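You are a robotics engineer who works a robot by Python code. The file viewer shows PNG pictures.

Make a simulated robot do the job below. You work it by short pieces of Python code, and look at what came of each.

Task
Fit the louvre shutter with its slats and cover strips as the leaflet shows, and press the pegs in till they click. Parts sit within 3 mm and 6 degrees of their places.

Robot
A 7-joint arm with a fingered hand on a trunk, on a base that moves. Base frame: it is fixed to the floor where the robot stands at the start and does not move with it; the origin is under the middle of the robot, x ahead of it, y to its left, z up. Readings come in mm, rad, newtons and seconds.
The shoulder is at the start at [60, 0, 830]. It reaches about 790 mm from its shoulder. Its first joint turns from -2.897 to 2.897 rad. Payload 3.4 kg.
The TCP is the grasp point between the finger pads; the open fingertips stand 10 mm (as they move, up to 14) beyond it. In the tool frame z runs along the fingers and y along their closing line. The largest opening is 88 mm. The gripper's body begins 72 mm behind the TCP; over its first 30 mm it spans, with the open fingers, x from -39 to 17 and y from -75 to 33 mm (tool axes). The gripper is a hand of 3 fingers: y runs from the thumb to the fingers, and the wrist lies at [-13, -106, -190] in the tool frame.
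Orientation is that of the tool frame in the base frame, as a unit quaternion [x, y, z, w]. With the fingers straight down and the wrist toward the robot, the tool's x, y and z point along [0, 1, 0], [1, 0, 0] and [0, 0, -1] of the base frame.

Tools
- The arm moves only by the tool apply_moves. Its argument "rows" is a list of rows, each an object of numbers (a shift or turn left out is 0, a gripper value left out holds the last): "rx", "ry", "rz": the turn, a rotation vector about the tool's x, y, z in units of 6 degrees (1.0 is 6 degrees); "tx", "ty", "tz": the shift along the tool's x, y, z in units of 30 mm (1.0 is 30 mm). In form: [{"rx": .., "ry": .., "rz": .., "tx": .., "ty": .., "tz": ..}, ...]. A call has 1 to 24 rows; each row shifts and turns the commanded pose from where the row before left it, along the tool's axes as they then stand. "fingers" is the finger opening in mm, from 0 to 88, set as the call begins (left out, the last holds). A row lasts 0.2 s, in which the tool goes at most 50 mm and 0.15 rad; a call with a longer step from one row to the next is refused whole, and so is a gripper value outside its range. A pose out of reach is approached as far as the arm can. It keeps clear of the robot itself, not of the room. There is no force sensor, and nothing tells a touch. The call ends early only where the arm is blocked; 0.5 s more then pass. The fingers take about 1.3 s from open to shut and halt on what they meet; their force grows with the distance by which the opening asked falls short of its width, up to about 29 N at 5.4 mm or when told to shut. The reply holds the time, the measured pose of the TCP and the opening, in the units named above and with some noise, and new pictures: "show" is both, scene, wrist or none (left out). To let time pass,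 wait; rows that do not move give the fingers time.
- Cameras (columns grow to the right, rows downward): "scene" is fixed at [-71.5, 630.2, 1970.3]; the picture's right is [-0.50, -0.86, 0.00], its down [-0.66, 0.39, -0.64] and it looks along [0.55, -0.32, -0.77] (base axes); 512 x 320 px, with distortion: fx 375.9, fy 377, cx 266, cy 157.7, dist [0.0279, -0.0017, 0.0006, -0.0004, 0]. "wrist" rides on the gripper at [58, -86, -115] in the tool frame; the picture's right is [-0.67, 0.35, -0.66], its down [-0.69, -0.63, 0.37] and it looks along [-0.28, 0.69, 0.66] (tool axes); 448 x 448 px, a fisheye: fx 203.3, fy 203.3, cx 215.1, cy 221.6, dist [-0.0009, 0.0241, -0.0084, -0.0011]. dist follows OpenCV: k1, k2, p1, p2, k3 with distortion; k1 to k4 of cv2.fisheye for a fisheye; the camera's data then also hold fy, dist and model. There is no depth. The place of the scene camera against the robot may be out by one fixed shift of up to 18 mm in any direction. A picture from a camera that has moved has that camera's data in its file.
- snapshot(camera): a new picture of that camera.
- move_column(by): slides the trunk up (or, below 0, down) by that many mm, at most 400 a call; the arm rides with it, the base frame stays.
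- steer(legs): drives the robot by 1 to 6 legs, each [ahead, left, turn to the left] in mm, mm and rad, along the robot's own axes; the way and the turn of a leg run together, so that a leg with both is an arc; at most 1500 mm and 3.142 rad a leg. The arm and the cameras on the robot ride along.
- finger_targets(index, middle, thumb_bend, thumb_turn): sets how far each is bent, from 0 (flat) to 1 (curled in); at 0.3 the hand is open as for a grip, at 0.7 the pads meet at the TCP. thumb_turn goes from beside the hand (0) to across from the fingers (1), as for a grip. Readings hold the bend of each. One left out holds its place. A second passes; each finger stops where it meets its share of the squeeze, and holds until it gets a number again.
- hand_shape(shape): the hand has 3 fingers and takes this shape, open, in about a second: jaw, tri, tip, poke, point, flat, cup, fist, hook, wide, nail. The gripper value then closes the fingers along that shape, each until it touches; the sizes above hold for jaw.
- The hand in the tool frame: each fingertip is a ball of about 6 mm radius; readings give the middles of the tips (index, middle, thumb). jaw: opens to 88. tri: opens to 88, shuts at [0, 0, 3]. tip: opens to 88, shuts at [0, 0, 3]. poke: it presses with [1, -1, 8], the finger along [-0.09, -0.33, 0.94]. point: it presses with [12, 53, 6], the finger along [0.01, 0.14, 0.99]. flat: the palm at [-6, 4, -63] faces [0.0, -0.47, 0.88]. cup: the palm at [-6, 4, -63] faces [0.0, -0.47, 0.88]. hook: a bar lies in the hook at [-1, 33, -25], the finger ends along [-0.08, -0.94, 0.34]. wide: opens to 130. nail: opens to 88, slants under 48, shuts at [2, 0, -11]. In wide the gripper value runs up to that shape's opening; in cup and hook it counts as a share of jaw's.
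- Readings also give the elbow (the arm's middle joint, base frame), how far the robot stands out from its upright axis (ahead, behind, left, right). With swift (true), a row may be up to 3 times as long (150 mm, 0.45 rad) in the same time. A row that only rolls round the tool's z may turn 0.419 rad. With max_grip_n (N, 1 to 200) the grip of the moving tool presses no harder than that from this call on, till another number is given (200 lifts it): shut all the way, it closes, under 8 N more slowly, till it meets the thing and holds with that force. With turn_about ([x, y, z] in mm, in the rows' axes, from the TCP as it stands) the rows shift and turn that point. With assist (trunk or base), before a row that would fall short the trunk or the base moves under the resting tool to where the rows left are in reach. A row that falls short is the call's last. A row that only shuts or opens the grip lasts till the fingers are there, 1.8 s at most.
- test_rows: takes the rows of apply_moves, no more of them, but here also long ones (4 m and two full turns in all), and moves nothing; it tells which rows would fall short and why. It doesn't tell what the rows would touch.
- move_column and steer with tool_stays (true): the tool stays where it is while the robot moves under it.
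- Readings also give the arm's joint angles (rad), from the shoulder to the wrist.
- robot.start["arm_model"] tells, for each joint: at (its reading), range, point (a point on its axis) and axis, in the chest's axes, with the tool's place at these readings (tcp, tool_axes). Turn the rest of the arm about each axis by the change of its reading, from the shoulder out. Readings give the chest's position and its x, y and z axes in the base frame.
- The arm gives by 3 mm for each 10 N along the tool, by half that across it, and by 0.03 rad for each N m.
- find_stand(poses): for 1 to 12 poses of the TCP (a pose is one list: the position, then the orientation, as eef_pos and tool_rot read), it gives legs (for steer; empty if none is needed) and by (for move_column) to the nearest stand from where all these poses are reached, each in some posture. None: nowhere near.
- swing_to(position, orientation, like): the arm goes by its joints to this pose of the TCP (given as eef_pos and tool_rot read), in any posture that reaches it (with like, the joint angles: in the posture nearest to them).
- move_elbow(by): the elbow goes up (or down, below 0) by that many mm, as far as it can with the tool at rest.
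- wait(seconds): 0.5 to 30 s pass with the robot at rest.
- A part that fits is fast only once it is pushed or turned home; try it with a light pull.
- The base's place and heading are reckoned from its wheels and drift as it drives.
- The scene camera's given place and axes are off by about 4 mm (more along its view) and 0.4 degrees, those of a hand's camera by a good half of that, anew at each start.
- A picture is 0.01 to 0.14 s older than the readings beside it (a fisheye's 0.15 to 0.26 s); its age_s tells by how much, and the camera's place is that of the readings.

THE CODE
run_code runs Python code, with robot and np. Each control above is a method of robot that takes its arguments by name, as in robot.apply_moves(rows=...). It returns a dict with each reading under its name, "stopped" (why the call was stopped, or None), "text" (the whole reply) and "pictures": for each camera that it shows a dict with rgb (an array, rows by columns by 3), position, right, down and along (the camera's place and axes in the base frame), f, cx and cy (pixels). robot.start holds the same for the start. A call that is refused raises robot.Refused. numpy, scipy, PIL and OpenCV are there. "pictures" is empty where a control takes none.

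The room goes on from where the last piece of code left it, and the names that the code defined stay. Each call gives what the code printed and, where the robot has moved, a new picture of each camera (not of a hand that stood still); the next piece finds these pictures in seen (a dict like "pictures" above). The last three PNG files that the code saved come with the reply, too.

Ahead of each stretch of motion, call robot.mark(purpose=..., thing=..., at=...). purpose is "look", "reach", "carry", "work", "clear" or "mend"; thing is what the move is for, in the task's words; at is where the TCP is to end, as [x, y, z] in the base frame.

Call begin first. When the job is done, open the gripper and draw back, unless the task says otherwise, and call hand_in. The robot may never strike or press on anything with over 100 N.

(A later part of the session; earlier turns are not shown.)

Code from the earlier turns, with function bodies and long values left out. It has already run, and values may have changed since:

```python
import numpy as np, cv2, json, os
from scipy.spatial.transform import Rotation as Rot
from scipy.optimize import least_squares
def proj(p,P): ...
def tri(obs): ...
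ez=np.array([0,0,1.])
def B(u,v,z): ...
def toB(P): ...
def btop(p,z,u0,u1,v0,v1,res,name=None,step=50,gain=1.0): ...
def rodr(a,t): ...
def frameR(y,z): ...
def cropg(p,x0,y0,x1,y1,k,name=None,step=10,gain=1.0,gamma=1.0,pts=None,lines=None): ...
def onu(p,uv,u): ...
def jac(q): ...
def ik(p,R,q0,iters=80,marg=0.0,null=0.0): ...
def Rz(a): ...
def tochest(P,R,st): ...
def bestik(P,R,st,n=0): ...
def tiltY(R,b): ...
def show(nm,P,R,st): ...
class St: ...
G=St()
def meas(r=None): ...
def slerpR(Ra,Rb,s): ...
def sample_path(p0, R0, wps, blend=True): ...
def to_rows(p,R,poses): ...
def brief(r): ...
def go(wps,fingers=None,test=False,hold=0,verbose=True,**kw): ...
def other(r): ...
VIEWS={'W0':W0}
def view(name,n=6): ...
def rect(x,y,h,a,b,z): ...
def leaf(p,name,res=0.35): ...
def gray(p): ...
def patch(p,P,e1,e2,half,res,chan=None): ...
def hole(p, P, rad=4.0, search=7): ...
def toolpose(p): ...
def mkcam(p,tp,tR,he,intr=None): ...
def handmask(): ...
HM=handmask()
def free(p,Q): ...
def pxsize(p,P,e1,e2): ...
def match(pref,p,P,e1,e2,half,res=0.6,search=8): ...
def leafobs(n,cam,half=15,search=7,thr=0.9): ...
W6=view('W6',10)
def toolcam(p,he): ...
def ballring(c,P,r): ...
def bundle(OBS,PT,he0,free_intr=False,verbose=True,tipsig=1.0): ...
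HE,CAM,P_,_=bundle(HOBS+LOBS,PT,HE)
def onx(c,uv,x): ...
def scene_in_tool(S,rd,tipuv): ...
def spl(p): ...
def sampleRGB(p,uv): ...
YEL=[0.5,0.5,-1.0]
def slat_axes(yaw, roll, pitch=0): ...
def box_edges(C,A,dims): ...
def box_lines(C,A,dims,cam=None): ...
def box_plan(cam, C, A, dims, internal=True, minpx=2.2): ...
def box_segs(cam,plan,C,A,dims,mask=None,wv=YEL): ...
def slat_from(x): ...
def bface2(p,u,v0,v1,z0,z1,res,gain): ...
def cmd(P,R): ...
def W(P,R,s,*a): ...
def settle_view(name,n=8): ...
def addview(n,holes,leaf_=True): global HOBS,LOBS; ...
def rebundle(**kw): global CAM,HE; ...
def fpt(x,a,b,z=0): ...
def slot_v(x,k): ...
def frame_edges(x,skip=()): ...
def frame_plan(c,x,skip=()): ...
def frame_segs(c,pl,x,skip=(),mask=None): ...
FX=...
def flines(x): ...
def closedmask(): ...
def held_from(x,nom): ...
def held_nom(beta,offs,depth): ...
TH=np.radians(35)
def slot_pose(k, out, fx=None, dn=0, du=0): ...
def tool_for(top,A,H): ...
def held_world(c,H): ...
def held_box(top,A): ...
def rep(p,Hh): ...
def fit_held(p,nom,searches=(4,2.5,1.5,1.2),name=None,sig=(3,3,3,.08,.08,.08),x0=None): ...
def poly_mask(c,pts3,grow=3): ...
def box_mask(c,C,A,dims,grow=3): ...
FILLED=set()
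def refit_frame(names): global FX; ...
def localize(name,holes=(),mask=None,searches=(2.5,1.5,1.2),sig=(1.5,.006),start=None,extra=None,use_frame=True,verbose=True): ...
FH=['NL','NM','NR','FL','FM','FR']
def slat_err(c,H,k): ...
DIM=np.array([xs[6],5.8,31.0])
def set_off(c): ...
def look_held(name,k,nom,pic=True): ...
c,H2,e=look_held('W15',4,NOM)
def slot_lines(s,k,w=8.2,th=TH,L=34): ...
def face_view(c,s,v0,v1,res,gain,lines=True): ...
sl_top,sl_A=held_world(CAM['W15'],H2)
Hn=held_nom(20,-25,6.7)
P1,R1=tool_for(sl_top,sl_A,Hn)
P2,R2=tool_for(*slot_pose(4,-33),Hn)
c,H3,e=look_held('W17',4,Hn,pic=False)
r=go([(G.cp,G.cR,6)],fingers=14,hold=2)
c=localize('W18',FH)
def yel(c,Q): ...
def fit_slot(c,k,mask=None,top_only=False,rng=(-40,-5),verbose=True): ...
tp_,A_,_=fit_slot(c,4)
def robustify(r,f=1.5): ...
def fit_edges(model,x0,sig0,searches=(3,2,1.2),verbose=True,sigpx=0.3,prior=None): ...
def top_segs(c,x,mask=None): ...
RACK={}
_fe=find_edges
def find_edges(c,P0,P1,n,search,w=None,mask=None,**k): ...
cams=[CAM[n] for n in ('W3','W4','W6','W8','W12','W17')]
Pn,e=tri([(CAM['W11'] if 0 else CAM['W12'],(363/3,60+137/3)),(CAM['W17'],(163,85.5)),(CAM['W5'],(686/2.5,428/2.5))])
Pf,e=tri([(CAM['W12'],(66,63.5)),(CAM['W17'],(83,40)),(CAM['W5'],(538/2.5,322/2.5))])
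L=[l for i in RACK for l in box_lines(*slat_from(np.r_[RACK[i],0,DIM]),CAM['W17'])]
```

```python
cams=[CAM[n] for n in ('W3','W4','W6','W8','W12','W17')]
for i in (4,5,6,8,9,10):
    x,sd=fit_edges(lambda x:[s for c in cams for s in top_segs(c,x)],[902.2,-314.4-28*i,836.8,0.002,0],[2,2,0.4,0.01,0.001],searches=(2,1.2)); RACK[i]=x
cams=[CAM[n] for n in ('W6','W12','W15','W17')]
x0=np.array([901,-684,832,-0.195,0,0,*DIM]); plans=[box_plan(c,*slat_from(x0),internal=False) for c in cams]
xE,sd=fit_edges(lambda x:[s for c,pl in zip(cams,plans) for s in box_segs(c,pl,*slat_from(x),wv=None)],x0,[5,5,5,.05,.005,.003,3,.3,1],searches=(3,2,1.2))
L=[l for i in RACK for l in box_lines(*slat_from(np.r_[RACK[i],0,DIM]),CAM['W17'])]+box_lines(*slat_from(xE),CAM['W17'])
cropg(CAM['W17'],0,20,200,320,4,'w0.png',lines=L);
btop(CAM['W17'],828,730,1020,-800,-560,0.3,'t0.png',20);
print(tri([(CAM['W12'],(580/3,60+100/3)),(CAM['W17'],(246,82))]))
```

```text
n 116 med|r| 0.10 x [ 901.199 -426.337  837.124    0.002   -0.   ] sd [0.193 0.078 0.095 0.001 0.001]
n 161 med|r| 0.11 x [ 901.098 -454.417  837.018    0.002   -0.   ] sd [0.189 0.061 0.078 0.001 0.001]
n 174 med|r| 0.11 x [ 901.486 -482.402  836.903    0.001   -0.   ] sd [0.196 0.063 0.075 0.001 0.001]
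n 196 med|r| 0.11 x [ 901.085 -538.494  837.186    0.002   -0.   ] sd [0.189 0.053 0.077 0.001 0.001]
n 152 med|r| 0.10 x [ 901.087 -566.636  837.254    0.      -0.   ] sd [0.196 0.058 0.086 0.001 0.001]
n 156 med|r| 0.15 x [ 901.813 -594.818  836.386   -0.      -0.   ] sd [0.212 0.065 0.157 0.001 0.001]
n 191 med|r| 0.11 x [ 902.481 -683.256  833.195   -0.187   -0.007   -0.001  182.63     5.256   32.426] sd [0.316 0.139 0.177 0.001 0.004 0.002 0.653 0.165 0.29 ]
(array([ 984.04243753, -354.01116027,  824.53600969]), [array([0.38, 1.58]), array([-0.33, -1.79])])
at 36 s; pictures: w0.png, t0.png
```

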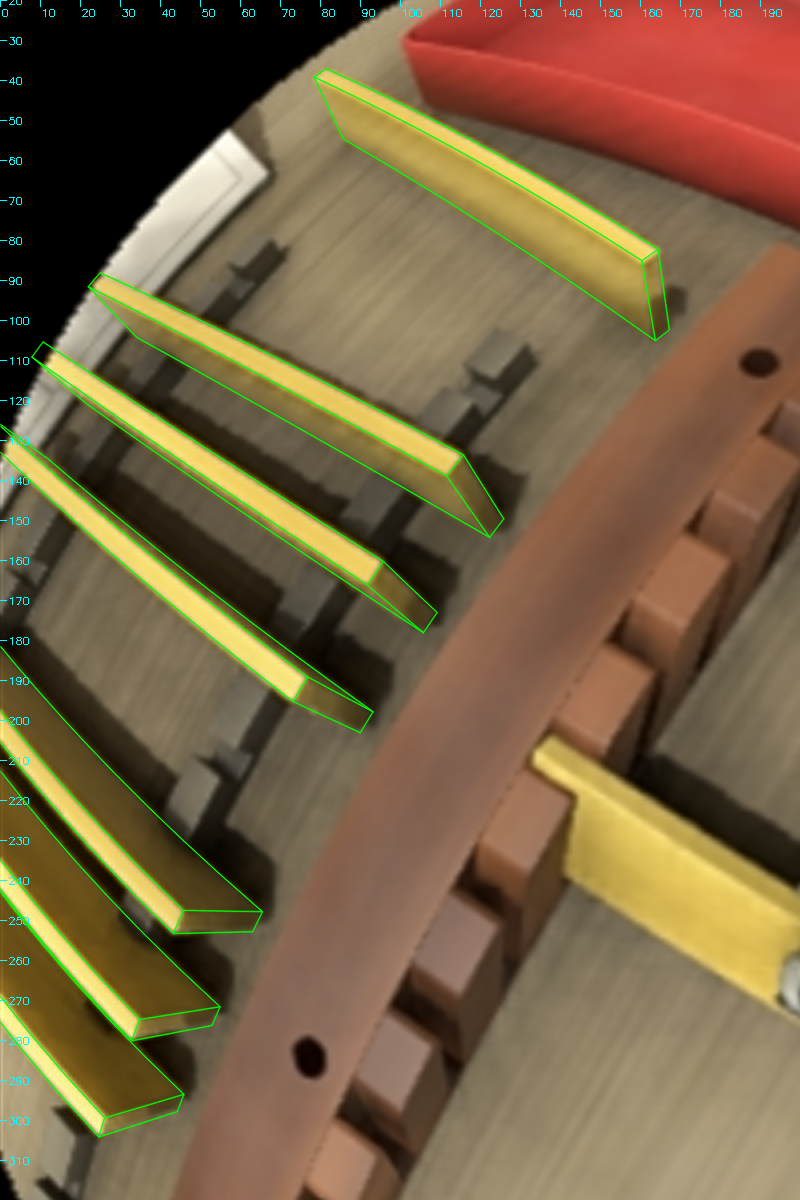

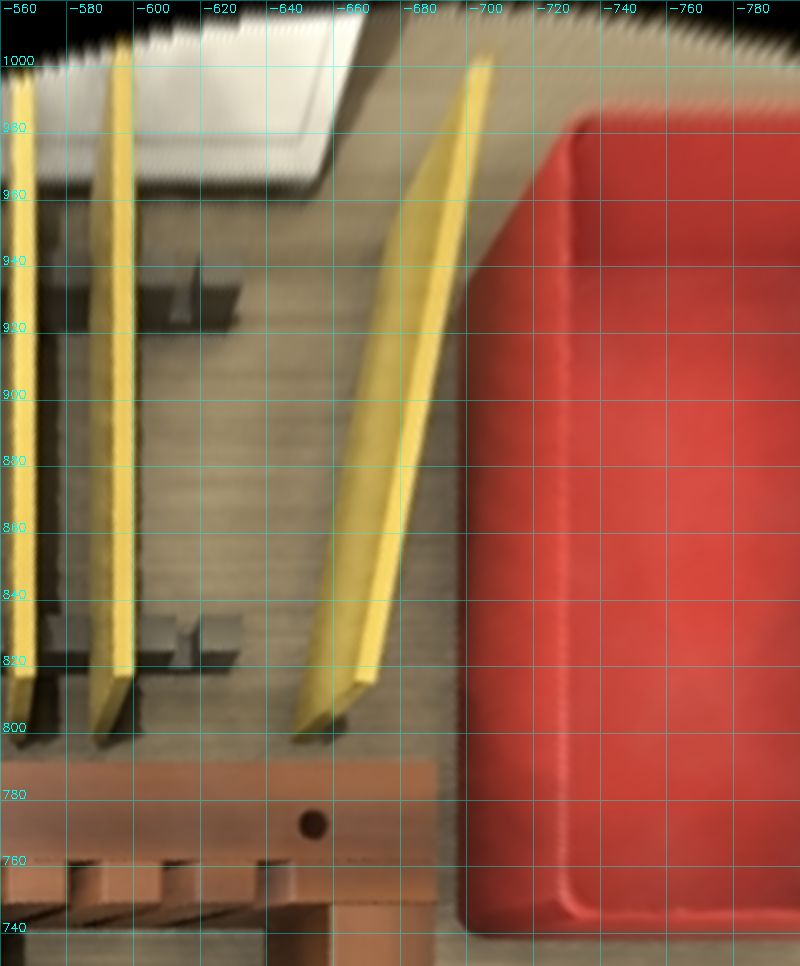

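```python
DD=slat_axes(0,TH)[:,2]
G.n=20
def nm():
    G.n+=1; return 'W%d'%G.n
def grasp_pose(x,beta=20,offs=0,depth=3.8,delta=1.2):
    A=slat_axes(x[3],0); top=B(*x[:3]); R=tiltY(frameR(-A[:,1],-ez),beta)
    return top-offs*A[:,0]-depth*ez-delta*A[:,1],R
def reach_slat(x,beta=20,offs=0,depth=3.8,delta=1.2,opening=13,stop_above=0):
    P,R=grasp_pose(x,beta,offs,depth,delta)
    robot.mark(purpose='reach',thing='slat',at=P.tolist())
    G.off=B(0.5,0,1.5); G.offR=np.eye(3)
    p0,R0=G.cp.copy(),G.cR.copy(); p1=p0+22*DD; p2=p1+(P-p1)*0.12; p2[2]=882; p3=P+50*ez-(P-p1)*[.08,.08,0]
    wp=[(p1,R0,14),(p2,slerpR(R0,R,0.12),30),(p3,R,45),W(P+24*ez,R,24)]
    if not stop_above: wp.append(W(P,R,12))
    kw={} if abs(G.last['width']-opening)<2.5 else dict(fingers=opening)
    r=go(wp,hold=3,**kw); return P,R
def grip(force=20):
    r=go([(G.cp,G.cR,6)],fingers=0,max_grip_n=force,verbose=False); print('grip',r['width'],r['fingertips']); return r
def carry_to(k,nom,out=8.5):
    Ph,Rh=tool_for(*slot_pose(k,out,dn=-0.3),nom)
    robot.mark(purpose='carry',thing='slat',at=tool_for(*slot_pose(k,-20),nom)[0].tolist())
    p0,R0=G.cp.copy(),G.cR.copy(); G.off=G.off_frame; G.offR=G.offR_frame
    p1=p0+10*ez; p2=p0+50*ez; via=Ph+20*DD+6*ez
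    return go([(p1,R0,10),(p2,R0,24),W(via,Rh,45),W(Ph,Rh,14)],hold=3)
G.off_frame=B(-0.8,0.8,1.4); G.offR_frame=Rot.from_rotvec(B(0.002,-0.001,-0.003)).as_matrix()
P,R=reach_slat(RACK[10])
n_=nm(); c=settle_view(n_); print(toB(c['tp']-P))
L=[l for i in (9,10) for l in box_lines(*slat_from(np.r_[RACK[i],0,DIM]),c)]
cropg(c,90,150,330,350,5,'w0.png',lines=L);
```

```text
t=38.9 pos=[1067.9 -171.1  832.1] B=[ 902.4 -596.2  832.1] w=14.0 q=[2.19, -1.246, 1.97, 1.11, 0.529, 0.862, 1.477] elbow=[648.1, -127.1, 1049.7] stop=None err [ 1.1 -0.2  1. ] [ 0.003 -0.001 -0.001]
[ 0.75031193 -0.64985596 -0.44883754]
at 39 s; pictures: scene, wrist, w0.png
```

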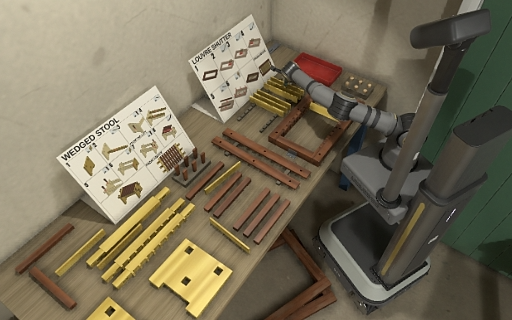

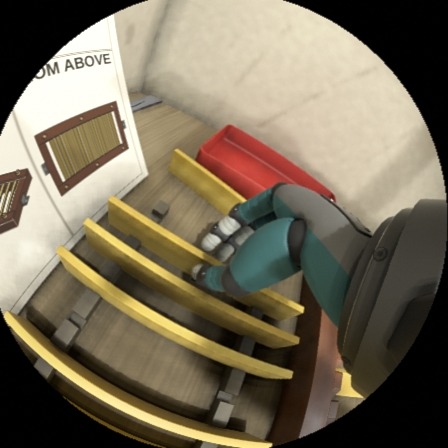

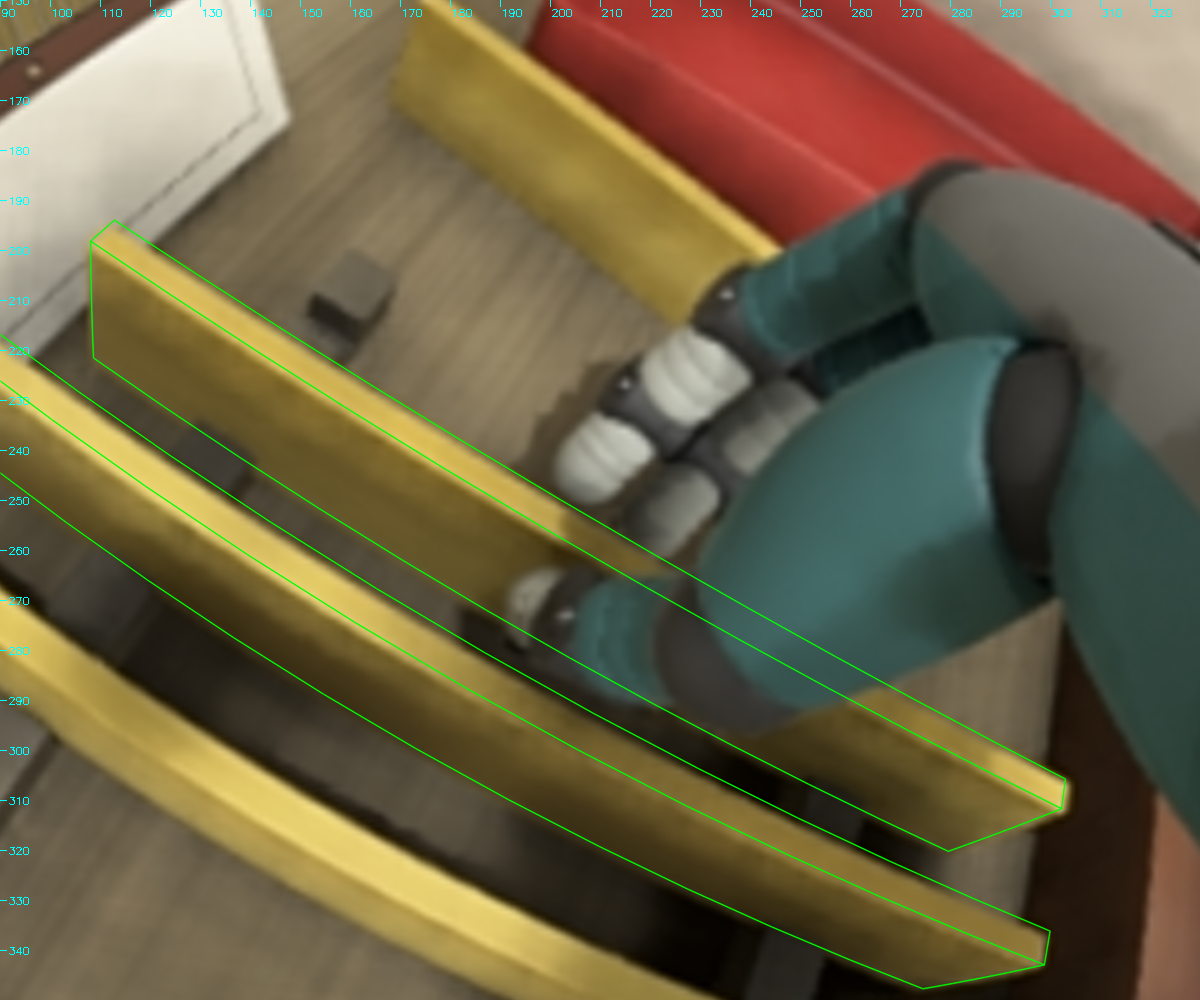

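```python
def grip(force=20,shift=None):
    r=go([(G.cp+(0 if shift is None else shift),G.cR,6)],fingers=0,max_grip_n=force,verbose=False); print('grip',r['width'],r['fingertips']); return r
grip(20,B(0,1.5,-0.8))
NOM0=held_nom(20,0,5.2)
r=carry_to(3,NOM0); print(r['fingertips'])
c,H,e=look_held(nm(),3,NOM0,pic=False)
def showheld(c,H,name='w0.png'):
    L=flines(FX)+[(l,(0,0,255)) for l in box_lines(*held_box(*held_world(c,H)),c)]
    cropg(c,80,160,330,350,5,name,lines=L)
showheld(c,H)
```

```text
grip 0.0 [[5.1, 5.7, 4.4], [-10.4, 6.1, 4.7], [0.3, -10.3, 3.3]]
t=42.4 pos=[ 856.6 -275.7  862.3] B=[ 666.7 -604.3  862.3] w=1.8 q=[1.976, -0.278, 1.859, 2.166, 0.559, 0.689, 0.874] elbow=[535.6, -248.0, 1228.6] stop=None err [-1.1  0.3  0.5] [ 0.001 -0.001 -0.002]
[[5.2, 5.2, 3.5], [-10.0, 4.8, 2.5], [-0.4, -6.8, 1.9]]
held n 132 med 0.09 p90 0.19 tcp in slat [ 1.19 -1.28 -6.14] roll,pitch,yaw [ 4.19  1.12 -2.27] sd [0.32 0.12 0.22] [0.13 0.27 0.19]
loc W22 n 189 med 0.12 holes ['NM', 'FM', 'FR'] [ 0.17 -0.02 -0.07 -0.07  0.08  0.01] d [-0.35  0.41 -0.45] [-1.6  0.1 -0.2] sd [0.13 0.09 0.11]
lower edge (du,dn,out): near [-1.75  5.11 11.2 ] far [-1.93 -1.8   7.06] roll,pitch,yaw [ 4.09  1.23 -2.23]
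at 42 s; pictures: scene, wrist, w0.png
```

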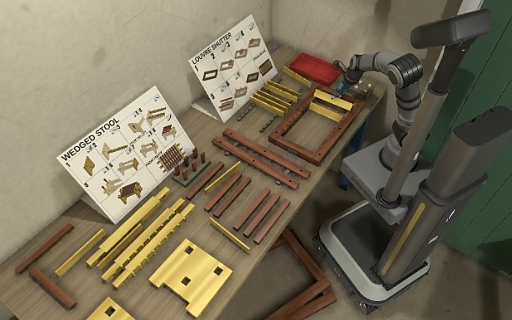

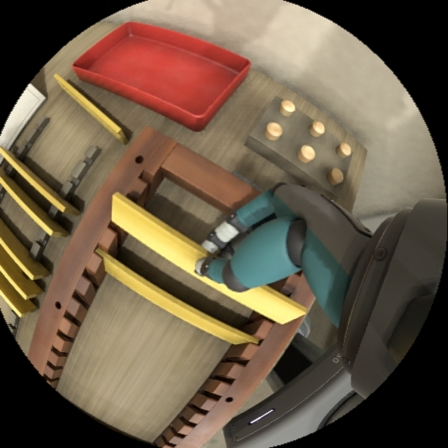

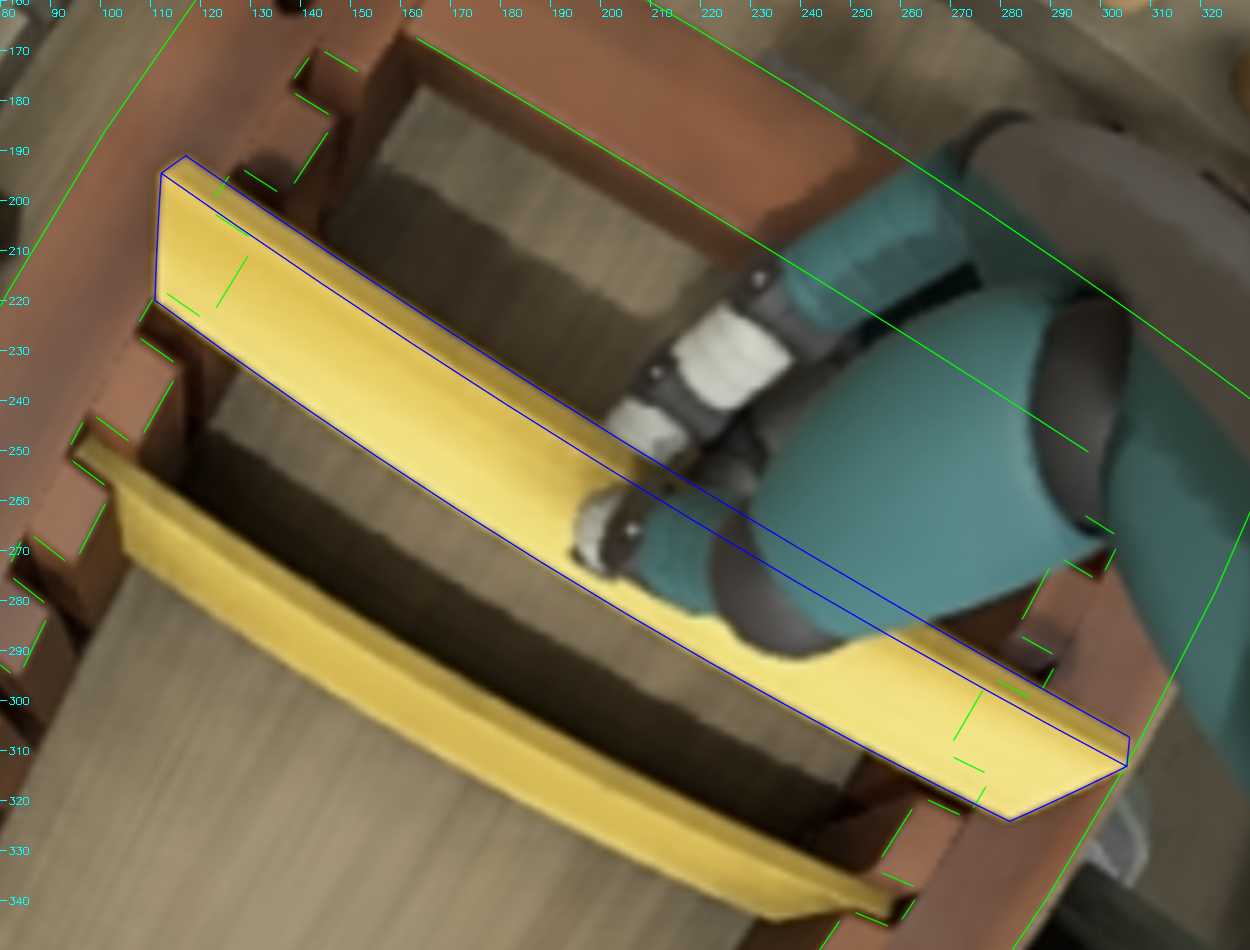

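```python
DN=-0.3
def good(e,tol=0.75):
    o,rr=e; return max(abs(o['near'][1]-DN),abs(o['far'][1]-DN))<tol and abs(o['near'][0])<1.0 and abs(rr[0])<1.5 and abs(rr[1])<1.0
def maxerr(e):
    o,rr=e; return max(abs(o['near'][1]-DN),abs(o['far'][1]-DN),abs(o['near'][0]))
def align(k,nom,c,H,e,tries=3,tol=1.3):
    for i in range(tries):
        if maxerr(e)<tol and abs(e[1][0])<2.5: break
        set_off(c); go([W(*tool_for(*slot_pose(k,6,dn=DN),H),5,0.04)],hold=3,verbose=False)
        c,H,e=look_held(nm(),k,H,pic=False)
    return c,H,e
def insert(k,c,H,depth=-20):
    set_off(c)
    r=go([W(*tool_for(*slot_pose(k,4,dn=DN),H),4,0.02),W(*tool_for(*slot_pose(k,-4,dn=DN),H),4),W(*tool_for(*slot_pose(k,depth,dn=DN-0.1),H),6)],hold=3)
    return look_held(nm(),k,H,pic=False)
def release(k,c,H,opening=14):
    robot.mark(purpose='clear',thing='slat',at=(c['tp2']+22*DD).tolist())
    go([(G.cp,G.cR,6)],fingers=opening,hold=2,verbose=False)
    n=nm(); c=settle_view(n); top,A=slot_pose(k,-25); VIEWS[n]['mask']=HM|box_mask(c,top-A[:,2]*16,A,[185,8,60])
    c=localize(n,FH); t,A,x=fit_slot(c,k); FILLED.add(k)
    cropg(c,80,160,330,350,5,'w0.png',lines=[(l,(0,0,255)) for l in box_lines(*held_box(t,A),c)]); return c,x
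c,H,e=align(3,NOM0,c,H,e)
if maxerr(e)<1.3:
    c,H,e=insert(3,c,H); showheld(c,H,'w1.png')
```

```text
held n 132 med 0.10 p90 0.19 tcp in slat [ 1.24 -1.3  -6.22] roll,pitch,yaw [0.15 0.02 0.02] sd [0.32 0.12 0.22] [0.13 0.27 0.19]
loc W23 n 179 med 0.12 holes ['NM', 'FM', 'FR'] [ 0.13 -0.14 -0.03 -0.16  0.16 -0.01] d [-1.23  0.33  0.23] [-1.9 -0.4  0.6] sd [0.14 0.1  0.1 ]
lower edge (du,dn,out): near [1.26 0.34 5.37] far [1.26 0.96 6.61] roll,pitch,yaw [ 0.3  -0.39  0.2 ]
t=45.6 pos=[ 850.3 -260.1  837.8] B=[ 667.4 -587.5  837.8] w=2.7 q=[1.892, -0.279, 1.873, 2.267, 0.579, 0.504, 0.883] elbow=[529.9, -241.0, 1226.2] stop=None err [-0.7  1.4  0.3] [ 0.004 -0.006 -0.003]
held n 120 med 0.09 p90 0.19 tcp in slat [ 1.76 -1.41 -6.22] roll,pitch,yaw [ 0.41 -0.44  0.08] sd [0.34 0.14 0.25] [0.13 0.3  0.21]
loc W24 n 182 med 0.12 holes ['NM', 'FM', 'FR'] [ 0.17  0.01 -0.04 -0.21  0.05 -0.04] d [-0.16 -0.58  0.89] [ 0.2 -3.  -1.1] sd [0.11 0.07 0.07]
lower edge (du,dn,out): near [ -0.71  -0.04 -19.95] far [ -0.72   0.2  -18.03] roll,pitch,yaw [ 0.45 -0.61  0.08]
at 46 s; pictures: scene, wrist, w1.png
```

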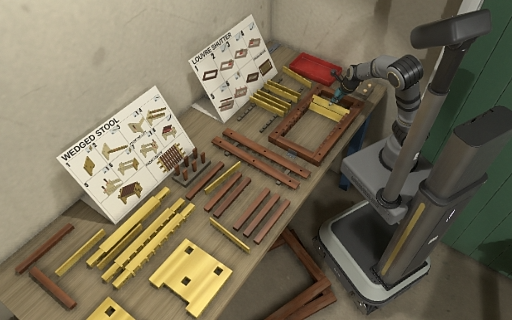

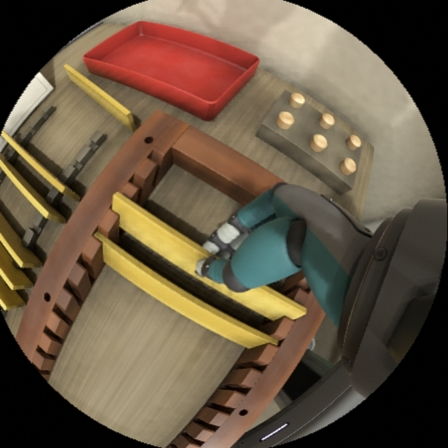

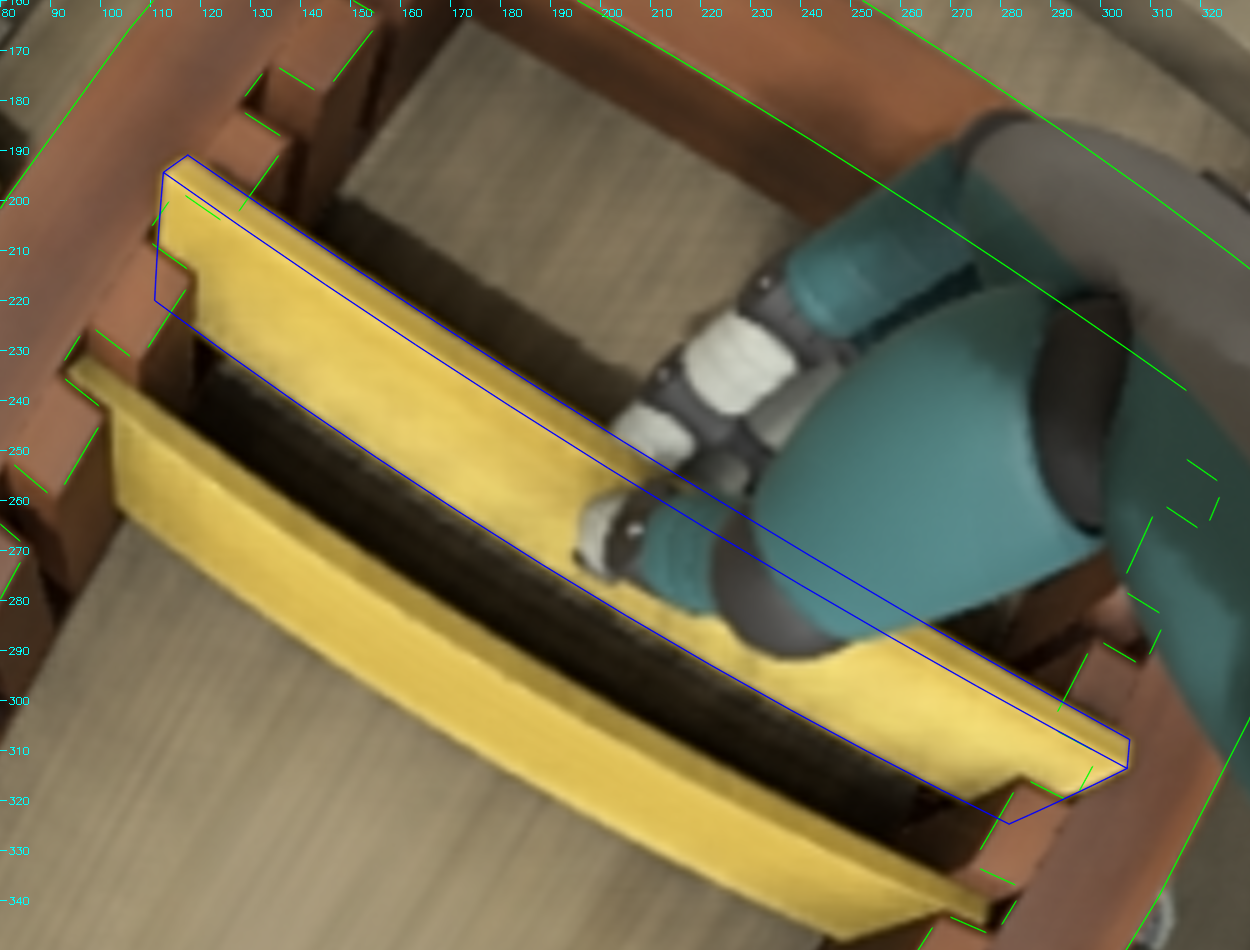

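```python
c,x=release(3,c,H)
```

```text
loc W25 n 174 med 0.11 holes ['NM', 'FM', 'FR'] [ 0.24 -0.02 -0.08 -0.13  0.06 -0.01] d [ 0.17 -0.26  0.43] [ 0.2 -1.7 -0.6] sd [0.12 0.08 0.08]
slot 3 n 58 med 0.48 out near -34.7 far -34.4 dn 0.04
at 47 s; pictures: scene, wrist, w0.png
```

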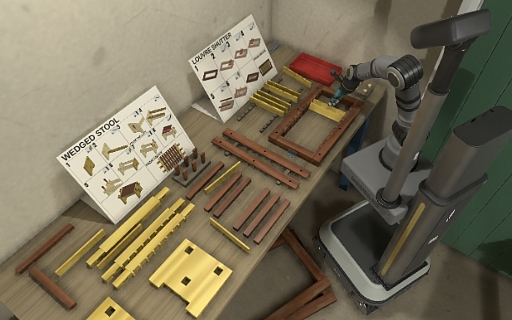

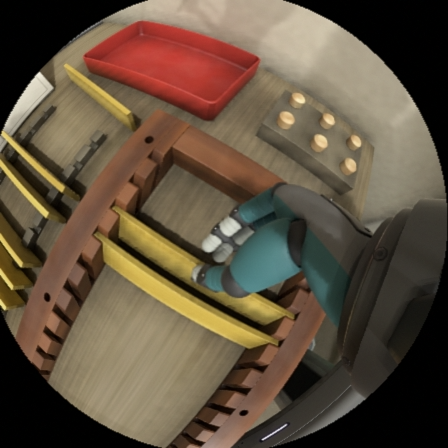

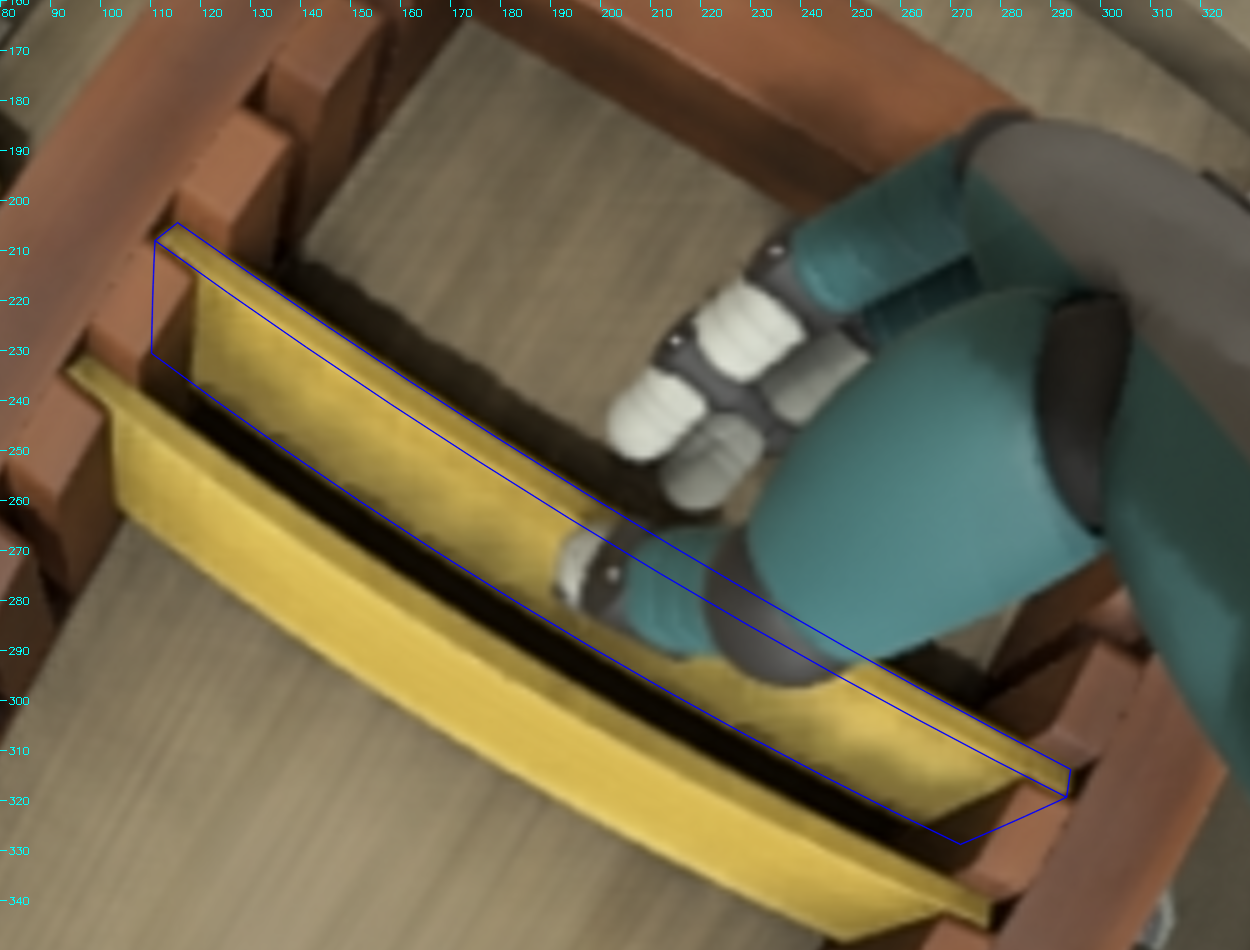

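```python
c_=toolcam(W6,HE)
for nm_,pip,dip in (('26mm',(241,209),(221,226)),('14mm',(238,215),(217.5,231)),('shut',(235,220),(214.5,236))):
    print(nm_,onx(c_,[pip],8.1).round(1),onx(c_,[dip],6.1).round(1))
def finger_pts(yt):
    f=lambda a:np.interp(yt,[6,13,19,49],a)
    ch=[(0,yt,3,6),(1,f([17.5,23,27.5,46.6]),f([-5.5,-5.5,-6,-9]),7),(3,f([27,30.5,33,38.6]),-27,8.3),(5,24,-64.5,9.5)]
    out=[]
    for x0,sg in ((5,1),(-9.3,-1)):
        C=np.array([[x0+sg*a,y,z,r] for a,y,z,r in ch])
        for i in range(3): out+=list(np.linspace(C[i],C[i+1],8))
    return np.array(out)
def clearance(k,out,H,yt,dn=0):
    P,R=tool_for(*slot_pose(k,out,dn=dn),H); F=finger_pts(yt); Q=toB(P+F[:,:3]@R.T); best=1e9
    v0=FX[1]-FX[7]; dv=np.maximum(np.maximum(Q[:,1]-v0,(FX[1]-FX[8])-Q[:,1]),0); dz=np.maximum(Q[:,2]-FX[2],0); best=(np.hypot(dv,dz)-F[:,3]).min()
    for j in FILLED:
        if j<k:
            C,A,dm=held_box(*slot_pose(j,-34.7)); L=np.abs((P+F[:,:3]@R.T-C)@A)-dm/2
            best=min(best,(np.linalg.norm(np.maximum(L,0),axis=1)-F[:,3]).min())
    return best
for k,Hh,t in ((3,H,'last'),(2,held_nom(20,0,5),'b20'),(2,held_nom(10,15,4),'b10'),(1,held_nom(20,0,5),'b20'),(1,held_nom(5,28,3.5),'b5'),(5,held_nom(20,0,5),'b20'),(5,held_nom(8,28,3.5),'b8')):
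    print(k,t,[(o,round(clearance(k,o,Hh,7),1),round(clearance(k,o,Hh,13),1)) for o in(-6,-9,-12,-15,-20)])
```

```text
26mm [[  8.1  33.9 -28.5]] [[ 6.1 27.9 -6.8]]
14mm [[  8.1  26.7 -27.9]] [[ 6.1 22.5 -5.3]]
shut [[  8.1  21.5 -26.9]] [[ 6.1 17.  -4.6]]
3 last [(-6, np.float64(21.3), np.float64(18.3)), (-9, np.float64(21.3), np.float64(18.3)), (-12, np.float64(21.5), np.float64(18.6)), (-15, np.float64(22.0), np.float64(19.2)), (-20, np.float64(22.7), np.float64(20.0))]
2 b20 [(-6, np.float64(6.5), np.float64(3.0)), (-9, np.float64(5.1), np.float64(1.7)), (-12, np.float64(3.6), np.float64(0.5)), (-15, np.float64(2.1), np.float64(-0.7)), (-20, np.float64(-0.1), np.float64(-2.9))]
2 b10 [(-6, np.float64(8.2), np.float64(4.4)), (-9, np.float64(6.8), np.float64(3.2)), (-12, np.float64(5.4), np.float64(2.0)), (-15, np.float64(4.0), np.float64(0.7)), (-20, np.float64(1.7), np.float64(-1.1))]
1 b20 [(-6, np.float64(0.2), np.float64(-2.5)), (-9, np.float64(-2.2), np.float64(-4.9)), (-12, np.float64(-4.7), np.float64(-7.0)), (-15, np.float64(-7.0), np.float64(-7.2)), (-20, np.float64(-7.4), np.float64(-7.7))]
1 b5 [(-6, np.float64(3.9), np.float64(1.0)), (-9, np.float64(1.4), np.float64(-1.4)), (-12, np.float64(-1.0), np.float64(-3.9)), (-15, np.float64(-3.5), np.float64(-6.3)), (-20, np.float64(-7.0), np.float64(-7.2))]
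5 b20 [(-6, np.float64(2.0), np.float64(-0.8)), (-9, np.float64(-0.5), np.float64(-3.3)), (-12, np.float64(-3.1), np.float64(-5.8)), (-15, np.float64(-5.7), np.float64(-6.9)), (-20, np.float64(-7.2), np.float64(-7.2))]
5 b8 [(-6, np.float64(5.1), np.float64(2.0)), (-9, np.float64(2.6), np.float64(-0.4)), (-12, np.float64(0.1), np.float64(-2.9)), (-15, np.float64(-2.5), np.float64(-5.3)), (-20, np.float64(-6.1), np.float64(-7.0))]
at 47 s; pictures: none, as the robot has not moved
```

```python
P,R=reach_slat(xE,beta=20,offs=0,depth=5,delta=0,opening=14,stop_above=1)
def look_standing(x0,name=None,searches=(3,2,1.2),sig=(2,2,1,.02,.004,.003),pic='w0.png'):
    name=name or nm(); c=settle_view(name); x0=np.r_[x0[:4],0,0]; f=lambda x:slat_from(np.r_[x,DIM])
    pl=box_plan(c,*f(x0),internal=False)
    x,sd=fit_edges(lambda x:box_segs(c,pl,*f(x),wv=None),x0,sig,searches=searches); print('shift',(x-x0).round(3))
    if pic: cropg(c,60,130,340,380,4.4,pic,lines=box_lines(*f(x),c))
    return c,x
c,x=look_standing(xE)
```

```text
t=50.4 pos=[1100.6 -249.   852.6] B=[ 900.  -680.6  852.6] w=15.3 q=[2.436, -1.297, 1.941, 0.859, 0.525, 1.028, 1.564] elbow=[686.8, -168.7, 1039.2] stop=None err [-1.9  2.6  1.9] [ 0.    -0.005 -0.006]
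n 89 med|r| 0.09 x [ 901.057 -681.422  833.05    -0.189   -0.       0.   ] sd [0.214 0.146 0.224 0.002 0.002 0.003]
shift [-1.424  1.833 -0.145 -0.002 -0.     0.   ]
at 50 s; pictures: scene, wrist, w0.png
```

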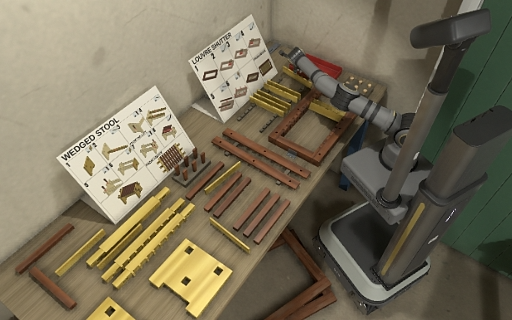

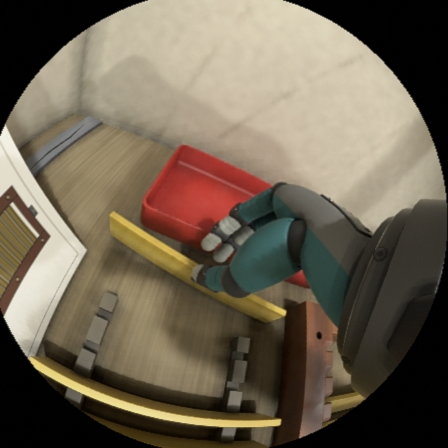

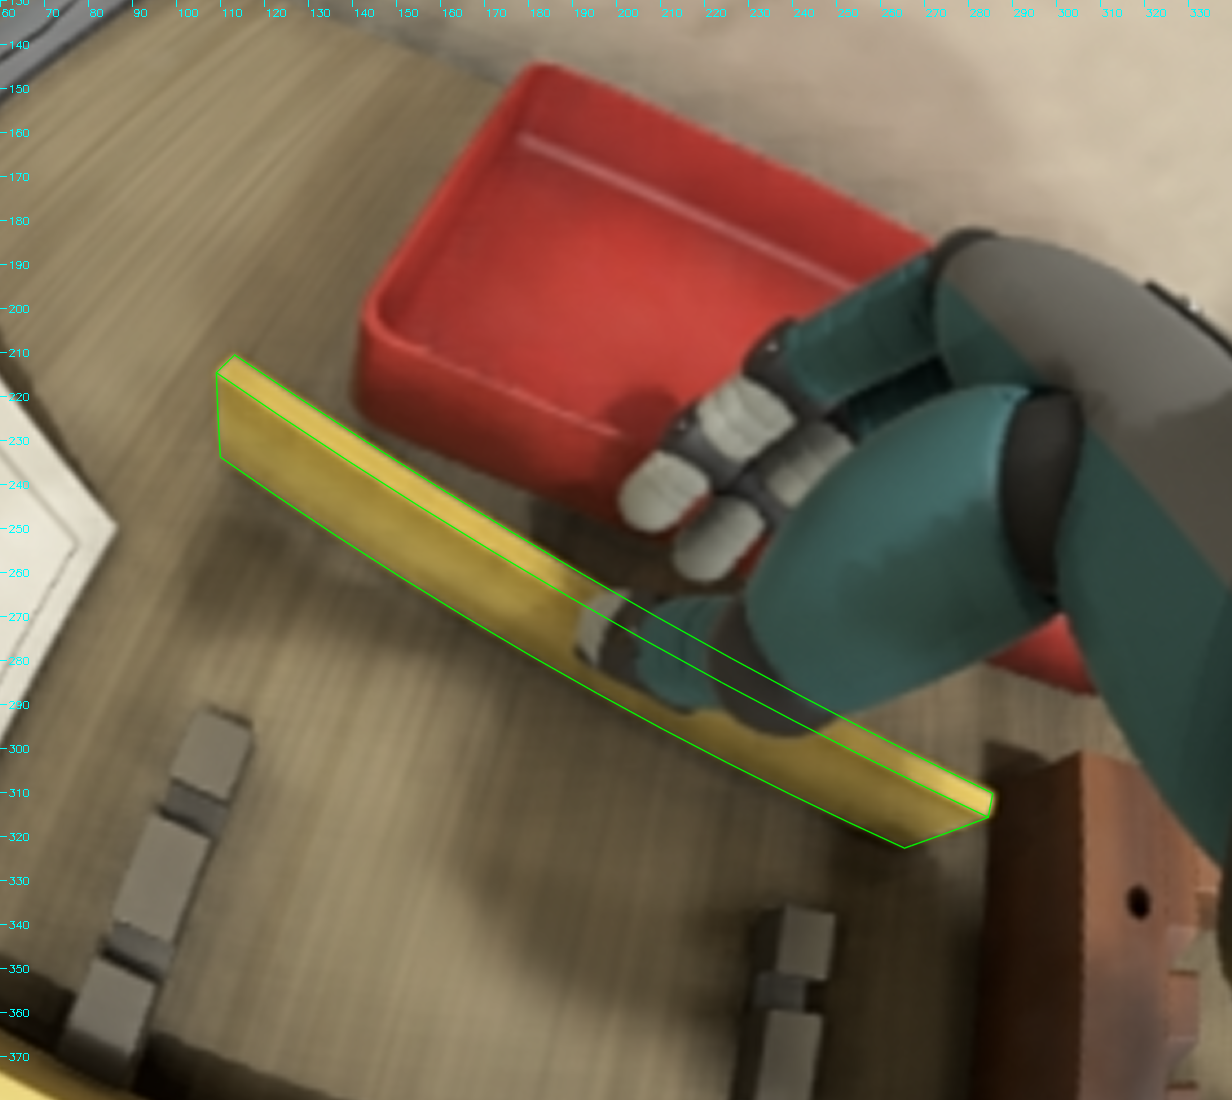

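```python
def descend(c,x,**kw):
    set_off(c); P,R=grasp_pose(x,**kw); go([W(P+12*ez,R,12),W(P,R,12)],verbose=False); return P,R
descend(c,x,beta=20,offs=0,depth=5,delta=0)
grip(20)
r=carry_to(2,NOM0,out=11); print(r['fingertips'])
c,H,e=look_held(nm(),2,NOM0,pic=False); showheld(c,H)
```

```text
grip 0.3 [[5.2, 5.1, 2.9], [-11.0, 5.2, 3.5], [-0.2, -7.9, 3.2]]
t=56.3 pos=[ 865.6 -301.3  863.8] B=[ 664.4 -631.4  863.8] w=0.1 q=[2.154, -0.311, 1.948, 2.11, 0.602, 0.728, 0.773] elbow=[552.2, -250.5, 1223.3] stop=None err [-3.5  1.7 -0. ] [ 0.003 -0.001 -0.001]
[[4.0, 5.1, 2.6], [-11.9, 5.3, 3.6], [-3.3, -7.9, 2.5]]
held n 133 med 0.09 p90 0.20 tcp in slat [ 2.39 -1.8  -4.22] roll,pitch,yaw [4.59 0.96 2.54] sd [0.3  0.12 0.25] [0.13 0.27 0.2 ]
loc W27 n 164 med 0.15 holes ['NM', 'FM', 'FR'] [ 0.01  0.03 -0.12  0.03  0.05  0.01] d [ 0.01 -0.63  1.22] [-1.4  2.4  0.8] sd [0.15 0.08 0.14]
lower edge (du,dn,out): near [-4.81 -1.08 11.89] far [-5.03  7.21  8.34] roll,pitch,yaw [4.52 1.22 2.57]
at 56 s; pictures: scene, wrist, w0.png
```

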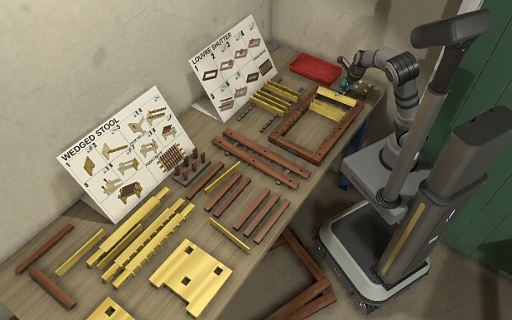

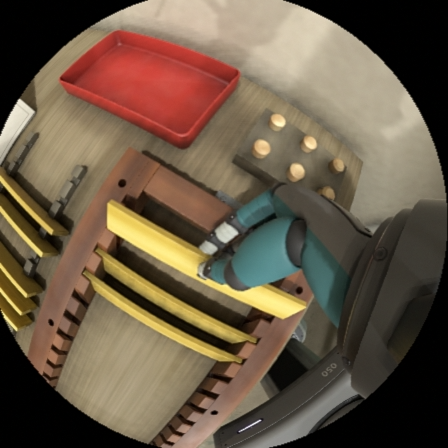

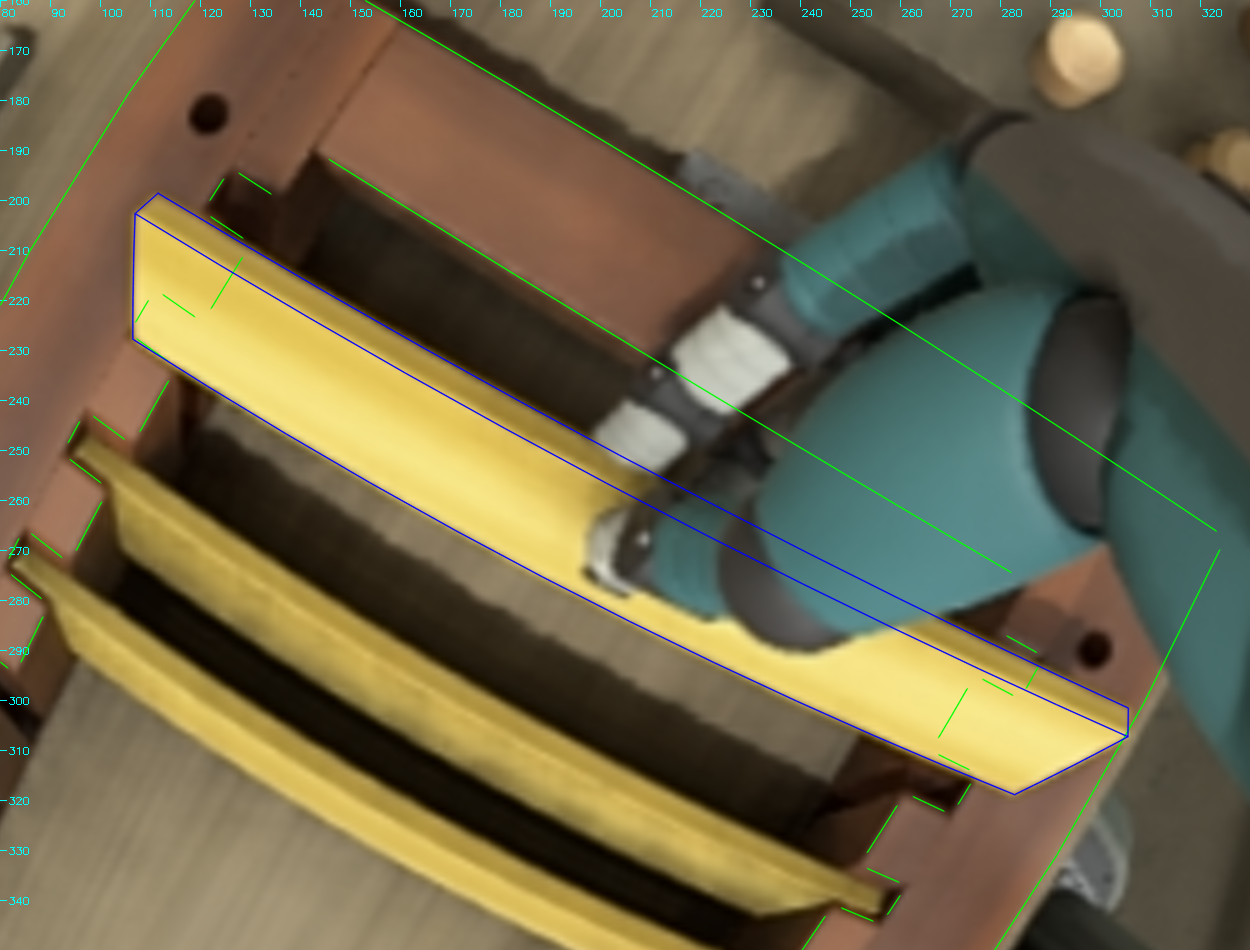

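```python
def entered(e,depth):
    o,rr=e; return max(o['near'][2],o['far'][2])<depth+3.5 and abs(o['near'][2]-o['far'][2])<5
def finish(k,nom,c,H,e,depth,opening=14):
    c,H,e=align(k,nom,c,H,e)
    if maxerr(e)>=1.3: print('not aligned'); showheld(c,H); return c,H,e
    print('clear',round(clearance(k,depth,H,7),1),round(clearance(k,depth,H,13),1))
    c,H,e=insert(k,c,H,depth); showheld(c,H,'w1.png')
    if not entered(e,depth): print('NOT entered'); return c,H,e
    c,x=release(k,c,H,opening); return c,H,e
c,H,e=finish(2,NOM0,c,H,e,-15)
```

```text
held n 85 med 0.10 p90 0.75 tcp in slat [ 4.36 -0.66 -4.61] roll,pitch,yaw [  6.07  23.29 -22.29] sd [2.84 1.73 2.49] [1.12 0.45 0.79]
loc W28 n 147 med 0.18 holes ['NM', 'FM', 'FR'] [ 0.12  0.07 -0.19 -0.15 -0.31  0.4 ] d [ 1.02 -0.58  0.49] [-0.9 -2.2  1.7] sd [0.18 0.11 0.19]
lower edge (du,dn,out): near [ 5.01 35.99 46.51] far [-22.33 -26.82 -25.8 ] roll,pitch,yaw [  6.1   22.89 -22.19]
held n 36 med 0.55 p90 0.99 tcp in slat [ 6.26 -0.74 -6.44] roll,pitch,yaw [8.92 0.42 0.95] sd [0.95 1.65 2.37] [0.94 0.79 0.99]
loc W29 n 113 med 0.10 holes ['FM'] [-0.16  0.09] d [0.65 0.56 0.62] [-0.8  8.4 -1.3] sd [0.14 0.1  0.14]
lower edge (du,dn,out): near [-1.95  2.98  9.78] far [-1.98  4.67  7.31] roll,pitch,yaw [9.02 0.82 0.47]
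held n 80 med 0.48 p90 0.95 tcp in slat [ 2.52 -3.08 -7.07] roll,pitch,yaw [-10.97  -2.17  -3.58] sd [0.94 0.39 0.25] [0.33 0.54 0.27]
loc W30 n 108 med 0.12 holes ['FM'] [-0.27  0.  ] d [0.51 0.54 0.3 ] [-2.2 10.  -1.2] sd [0.13 0.1  0.15]
lower edge (du,dn,out): near [6.77 3.1  4.87] far [ 6.36 -7.23 11.13] roll,pitch,yaw [-8.72 -1.73 -3.41]
not aligned
at 63 s; pictures: scene, wrist, w0.png
```

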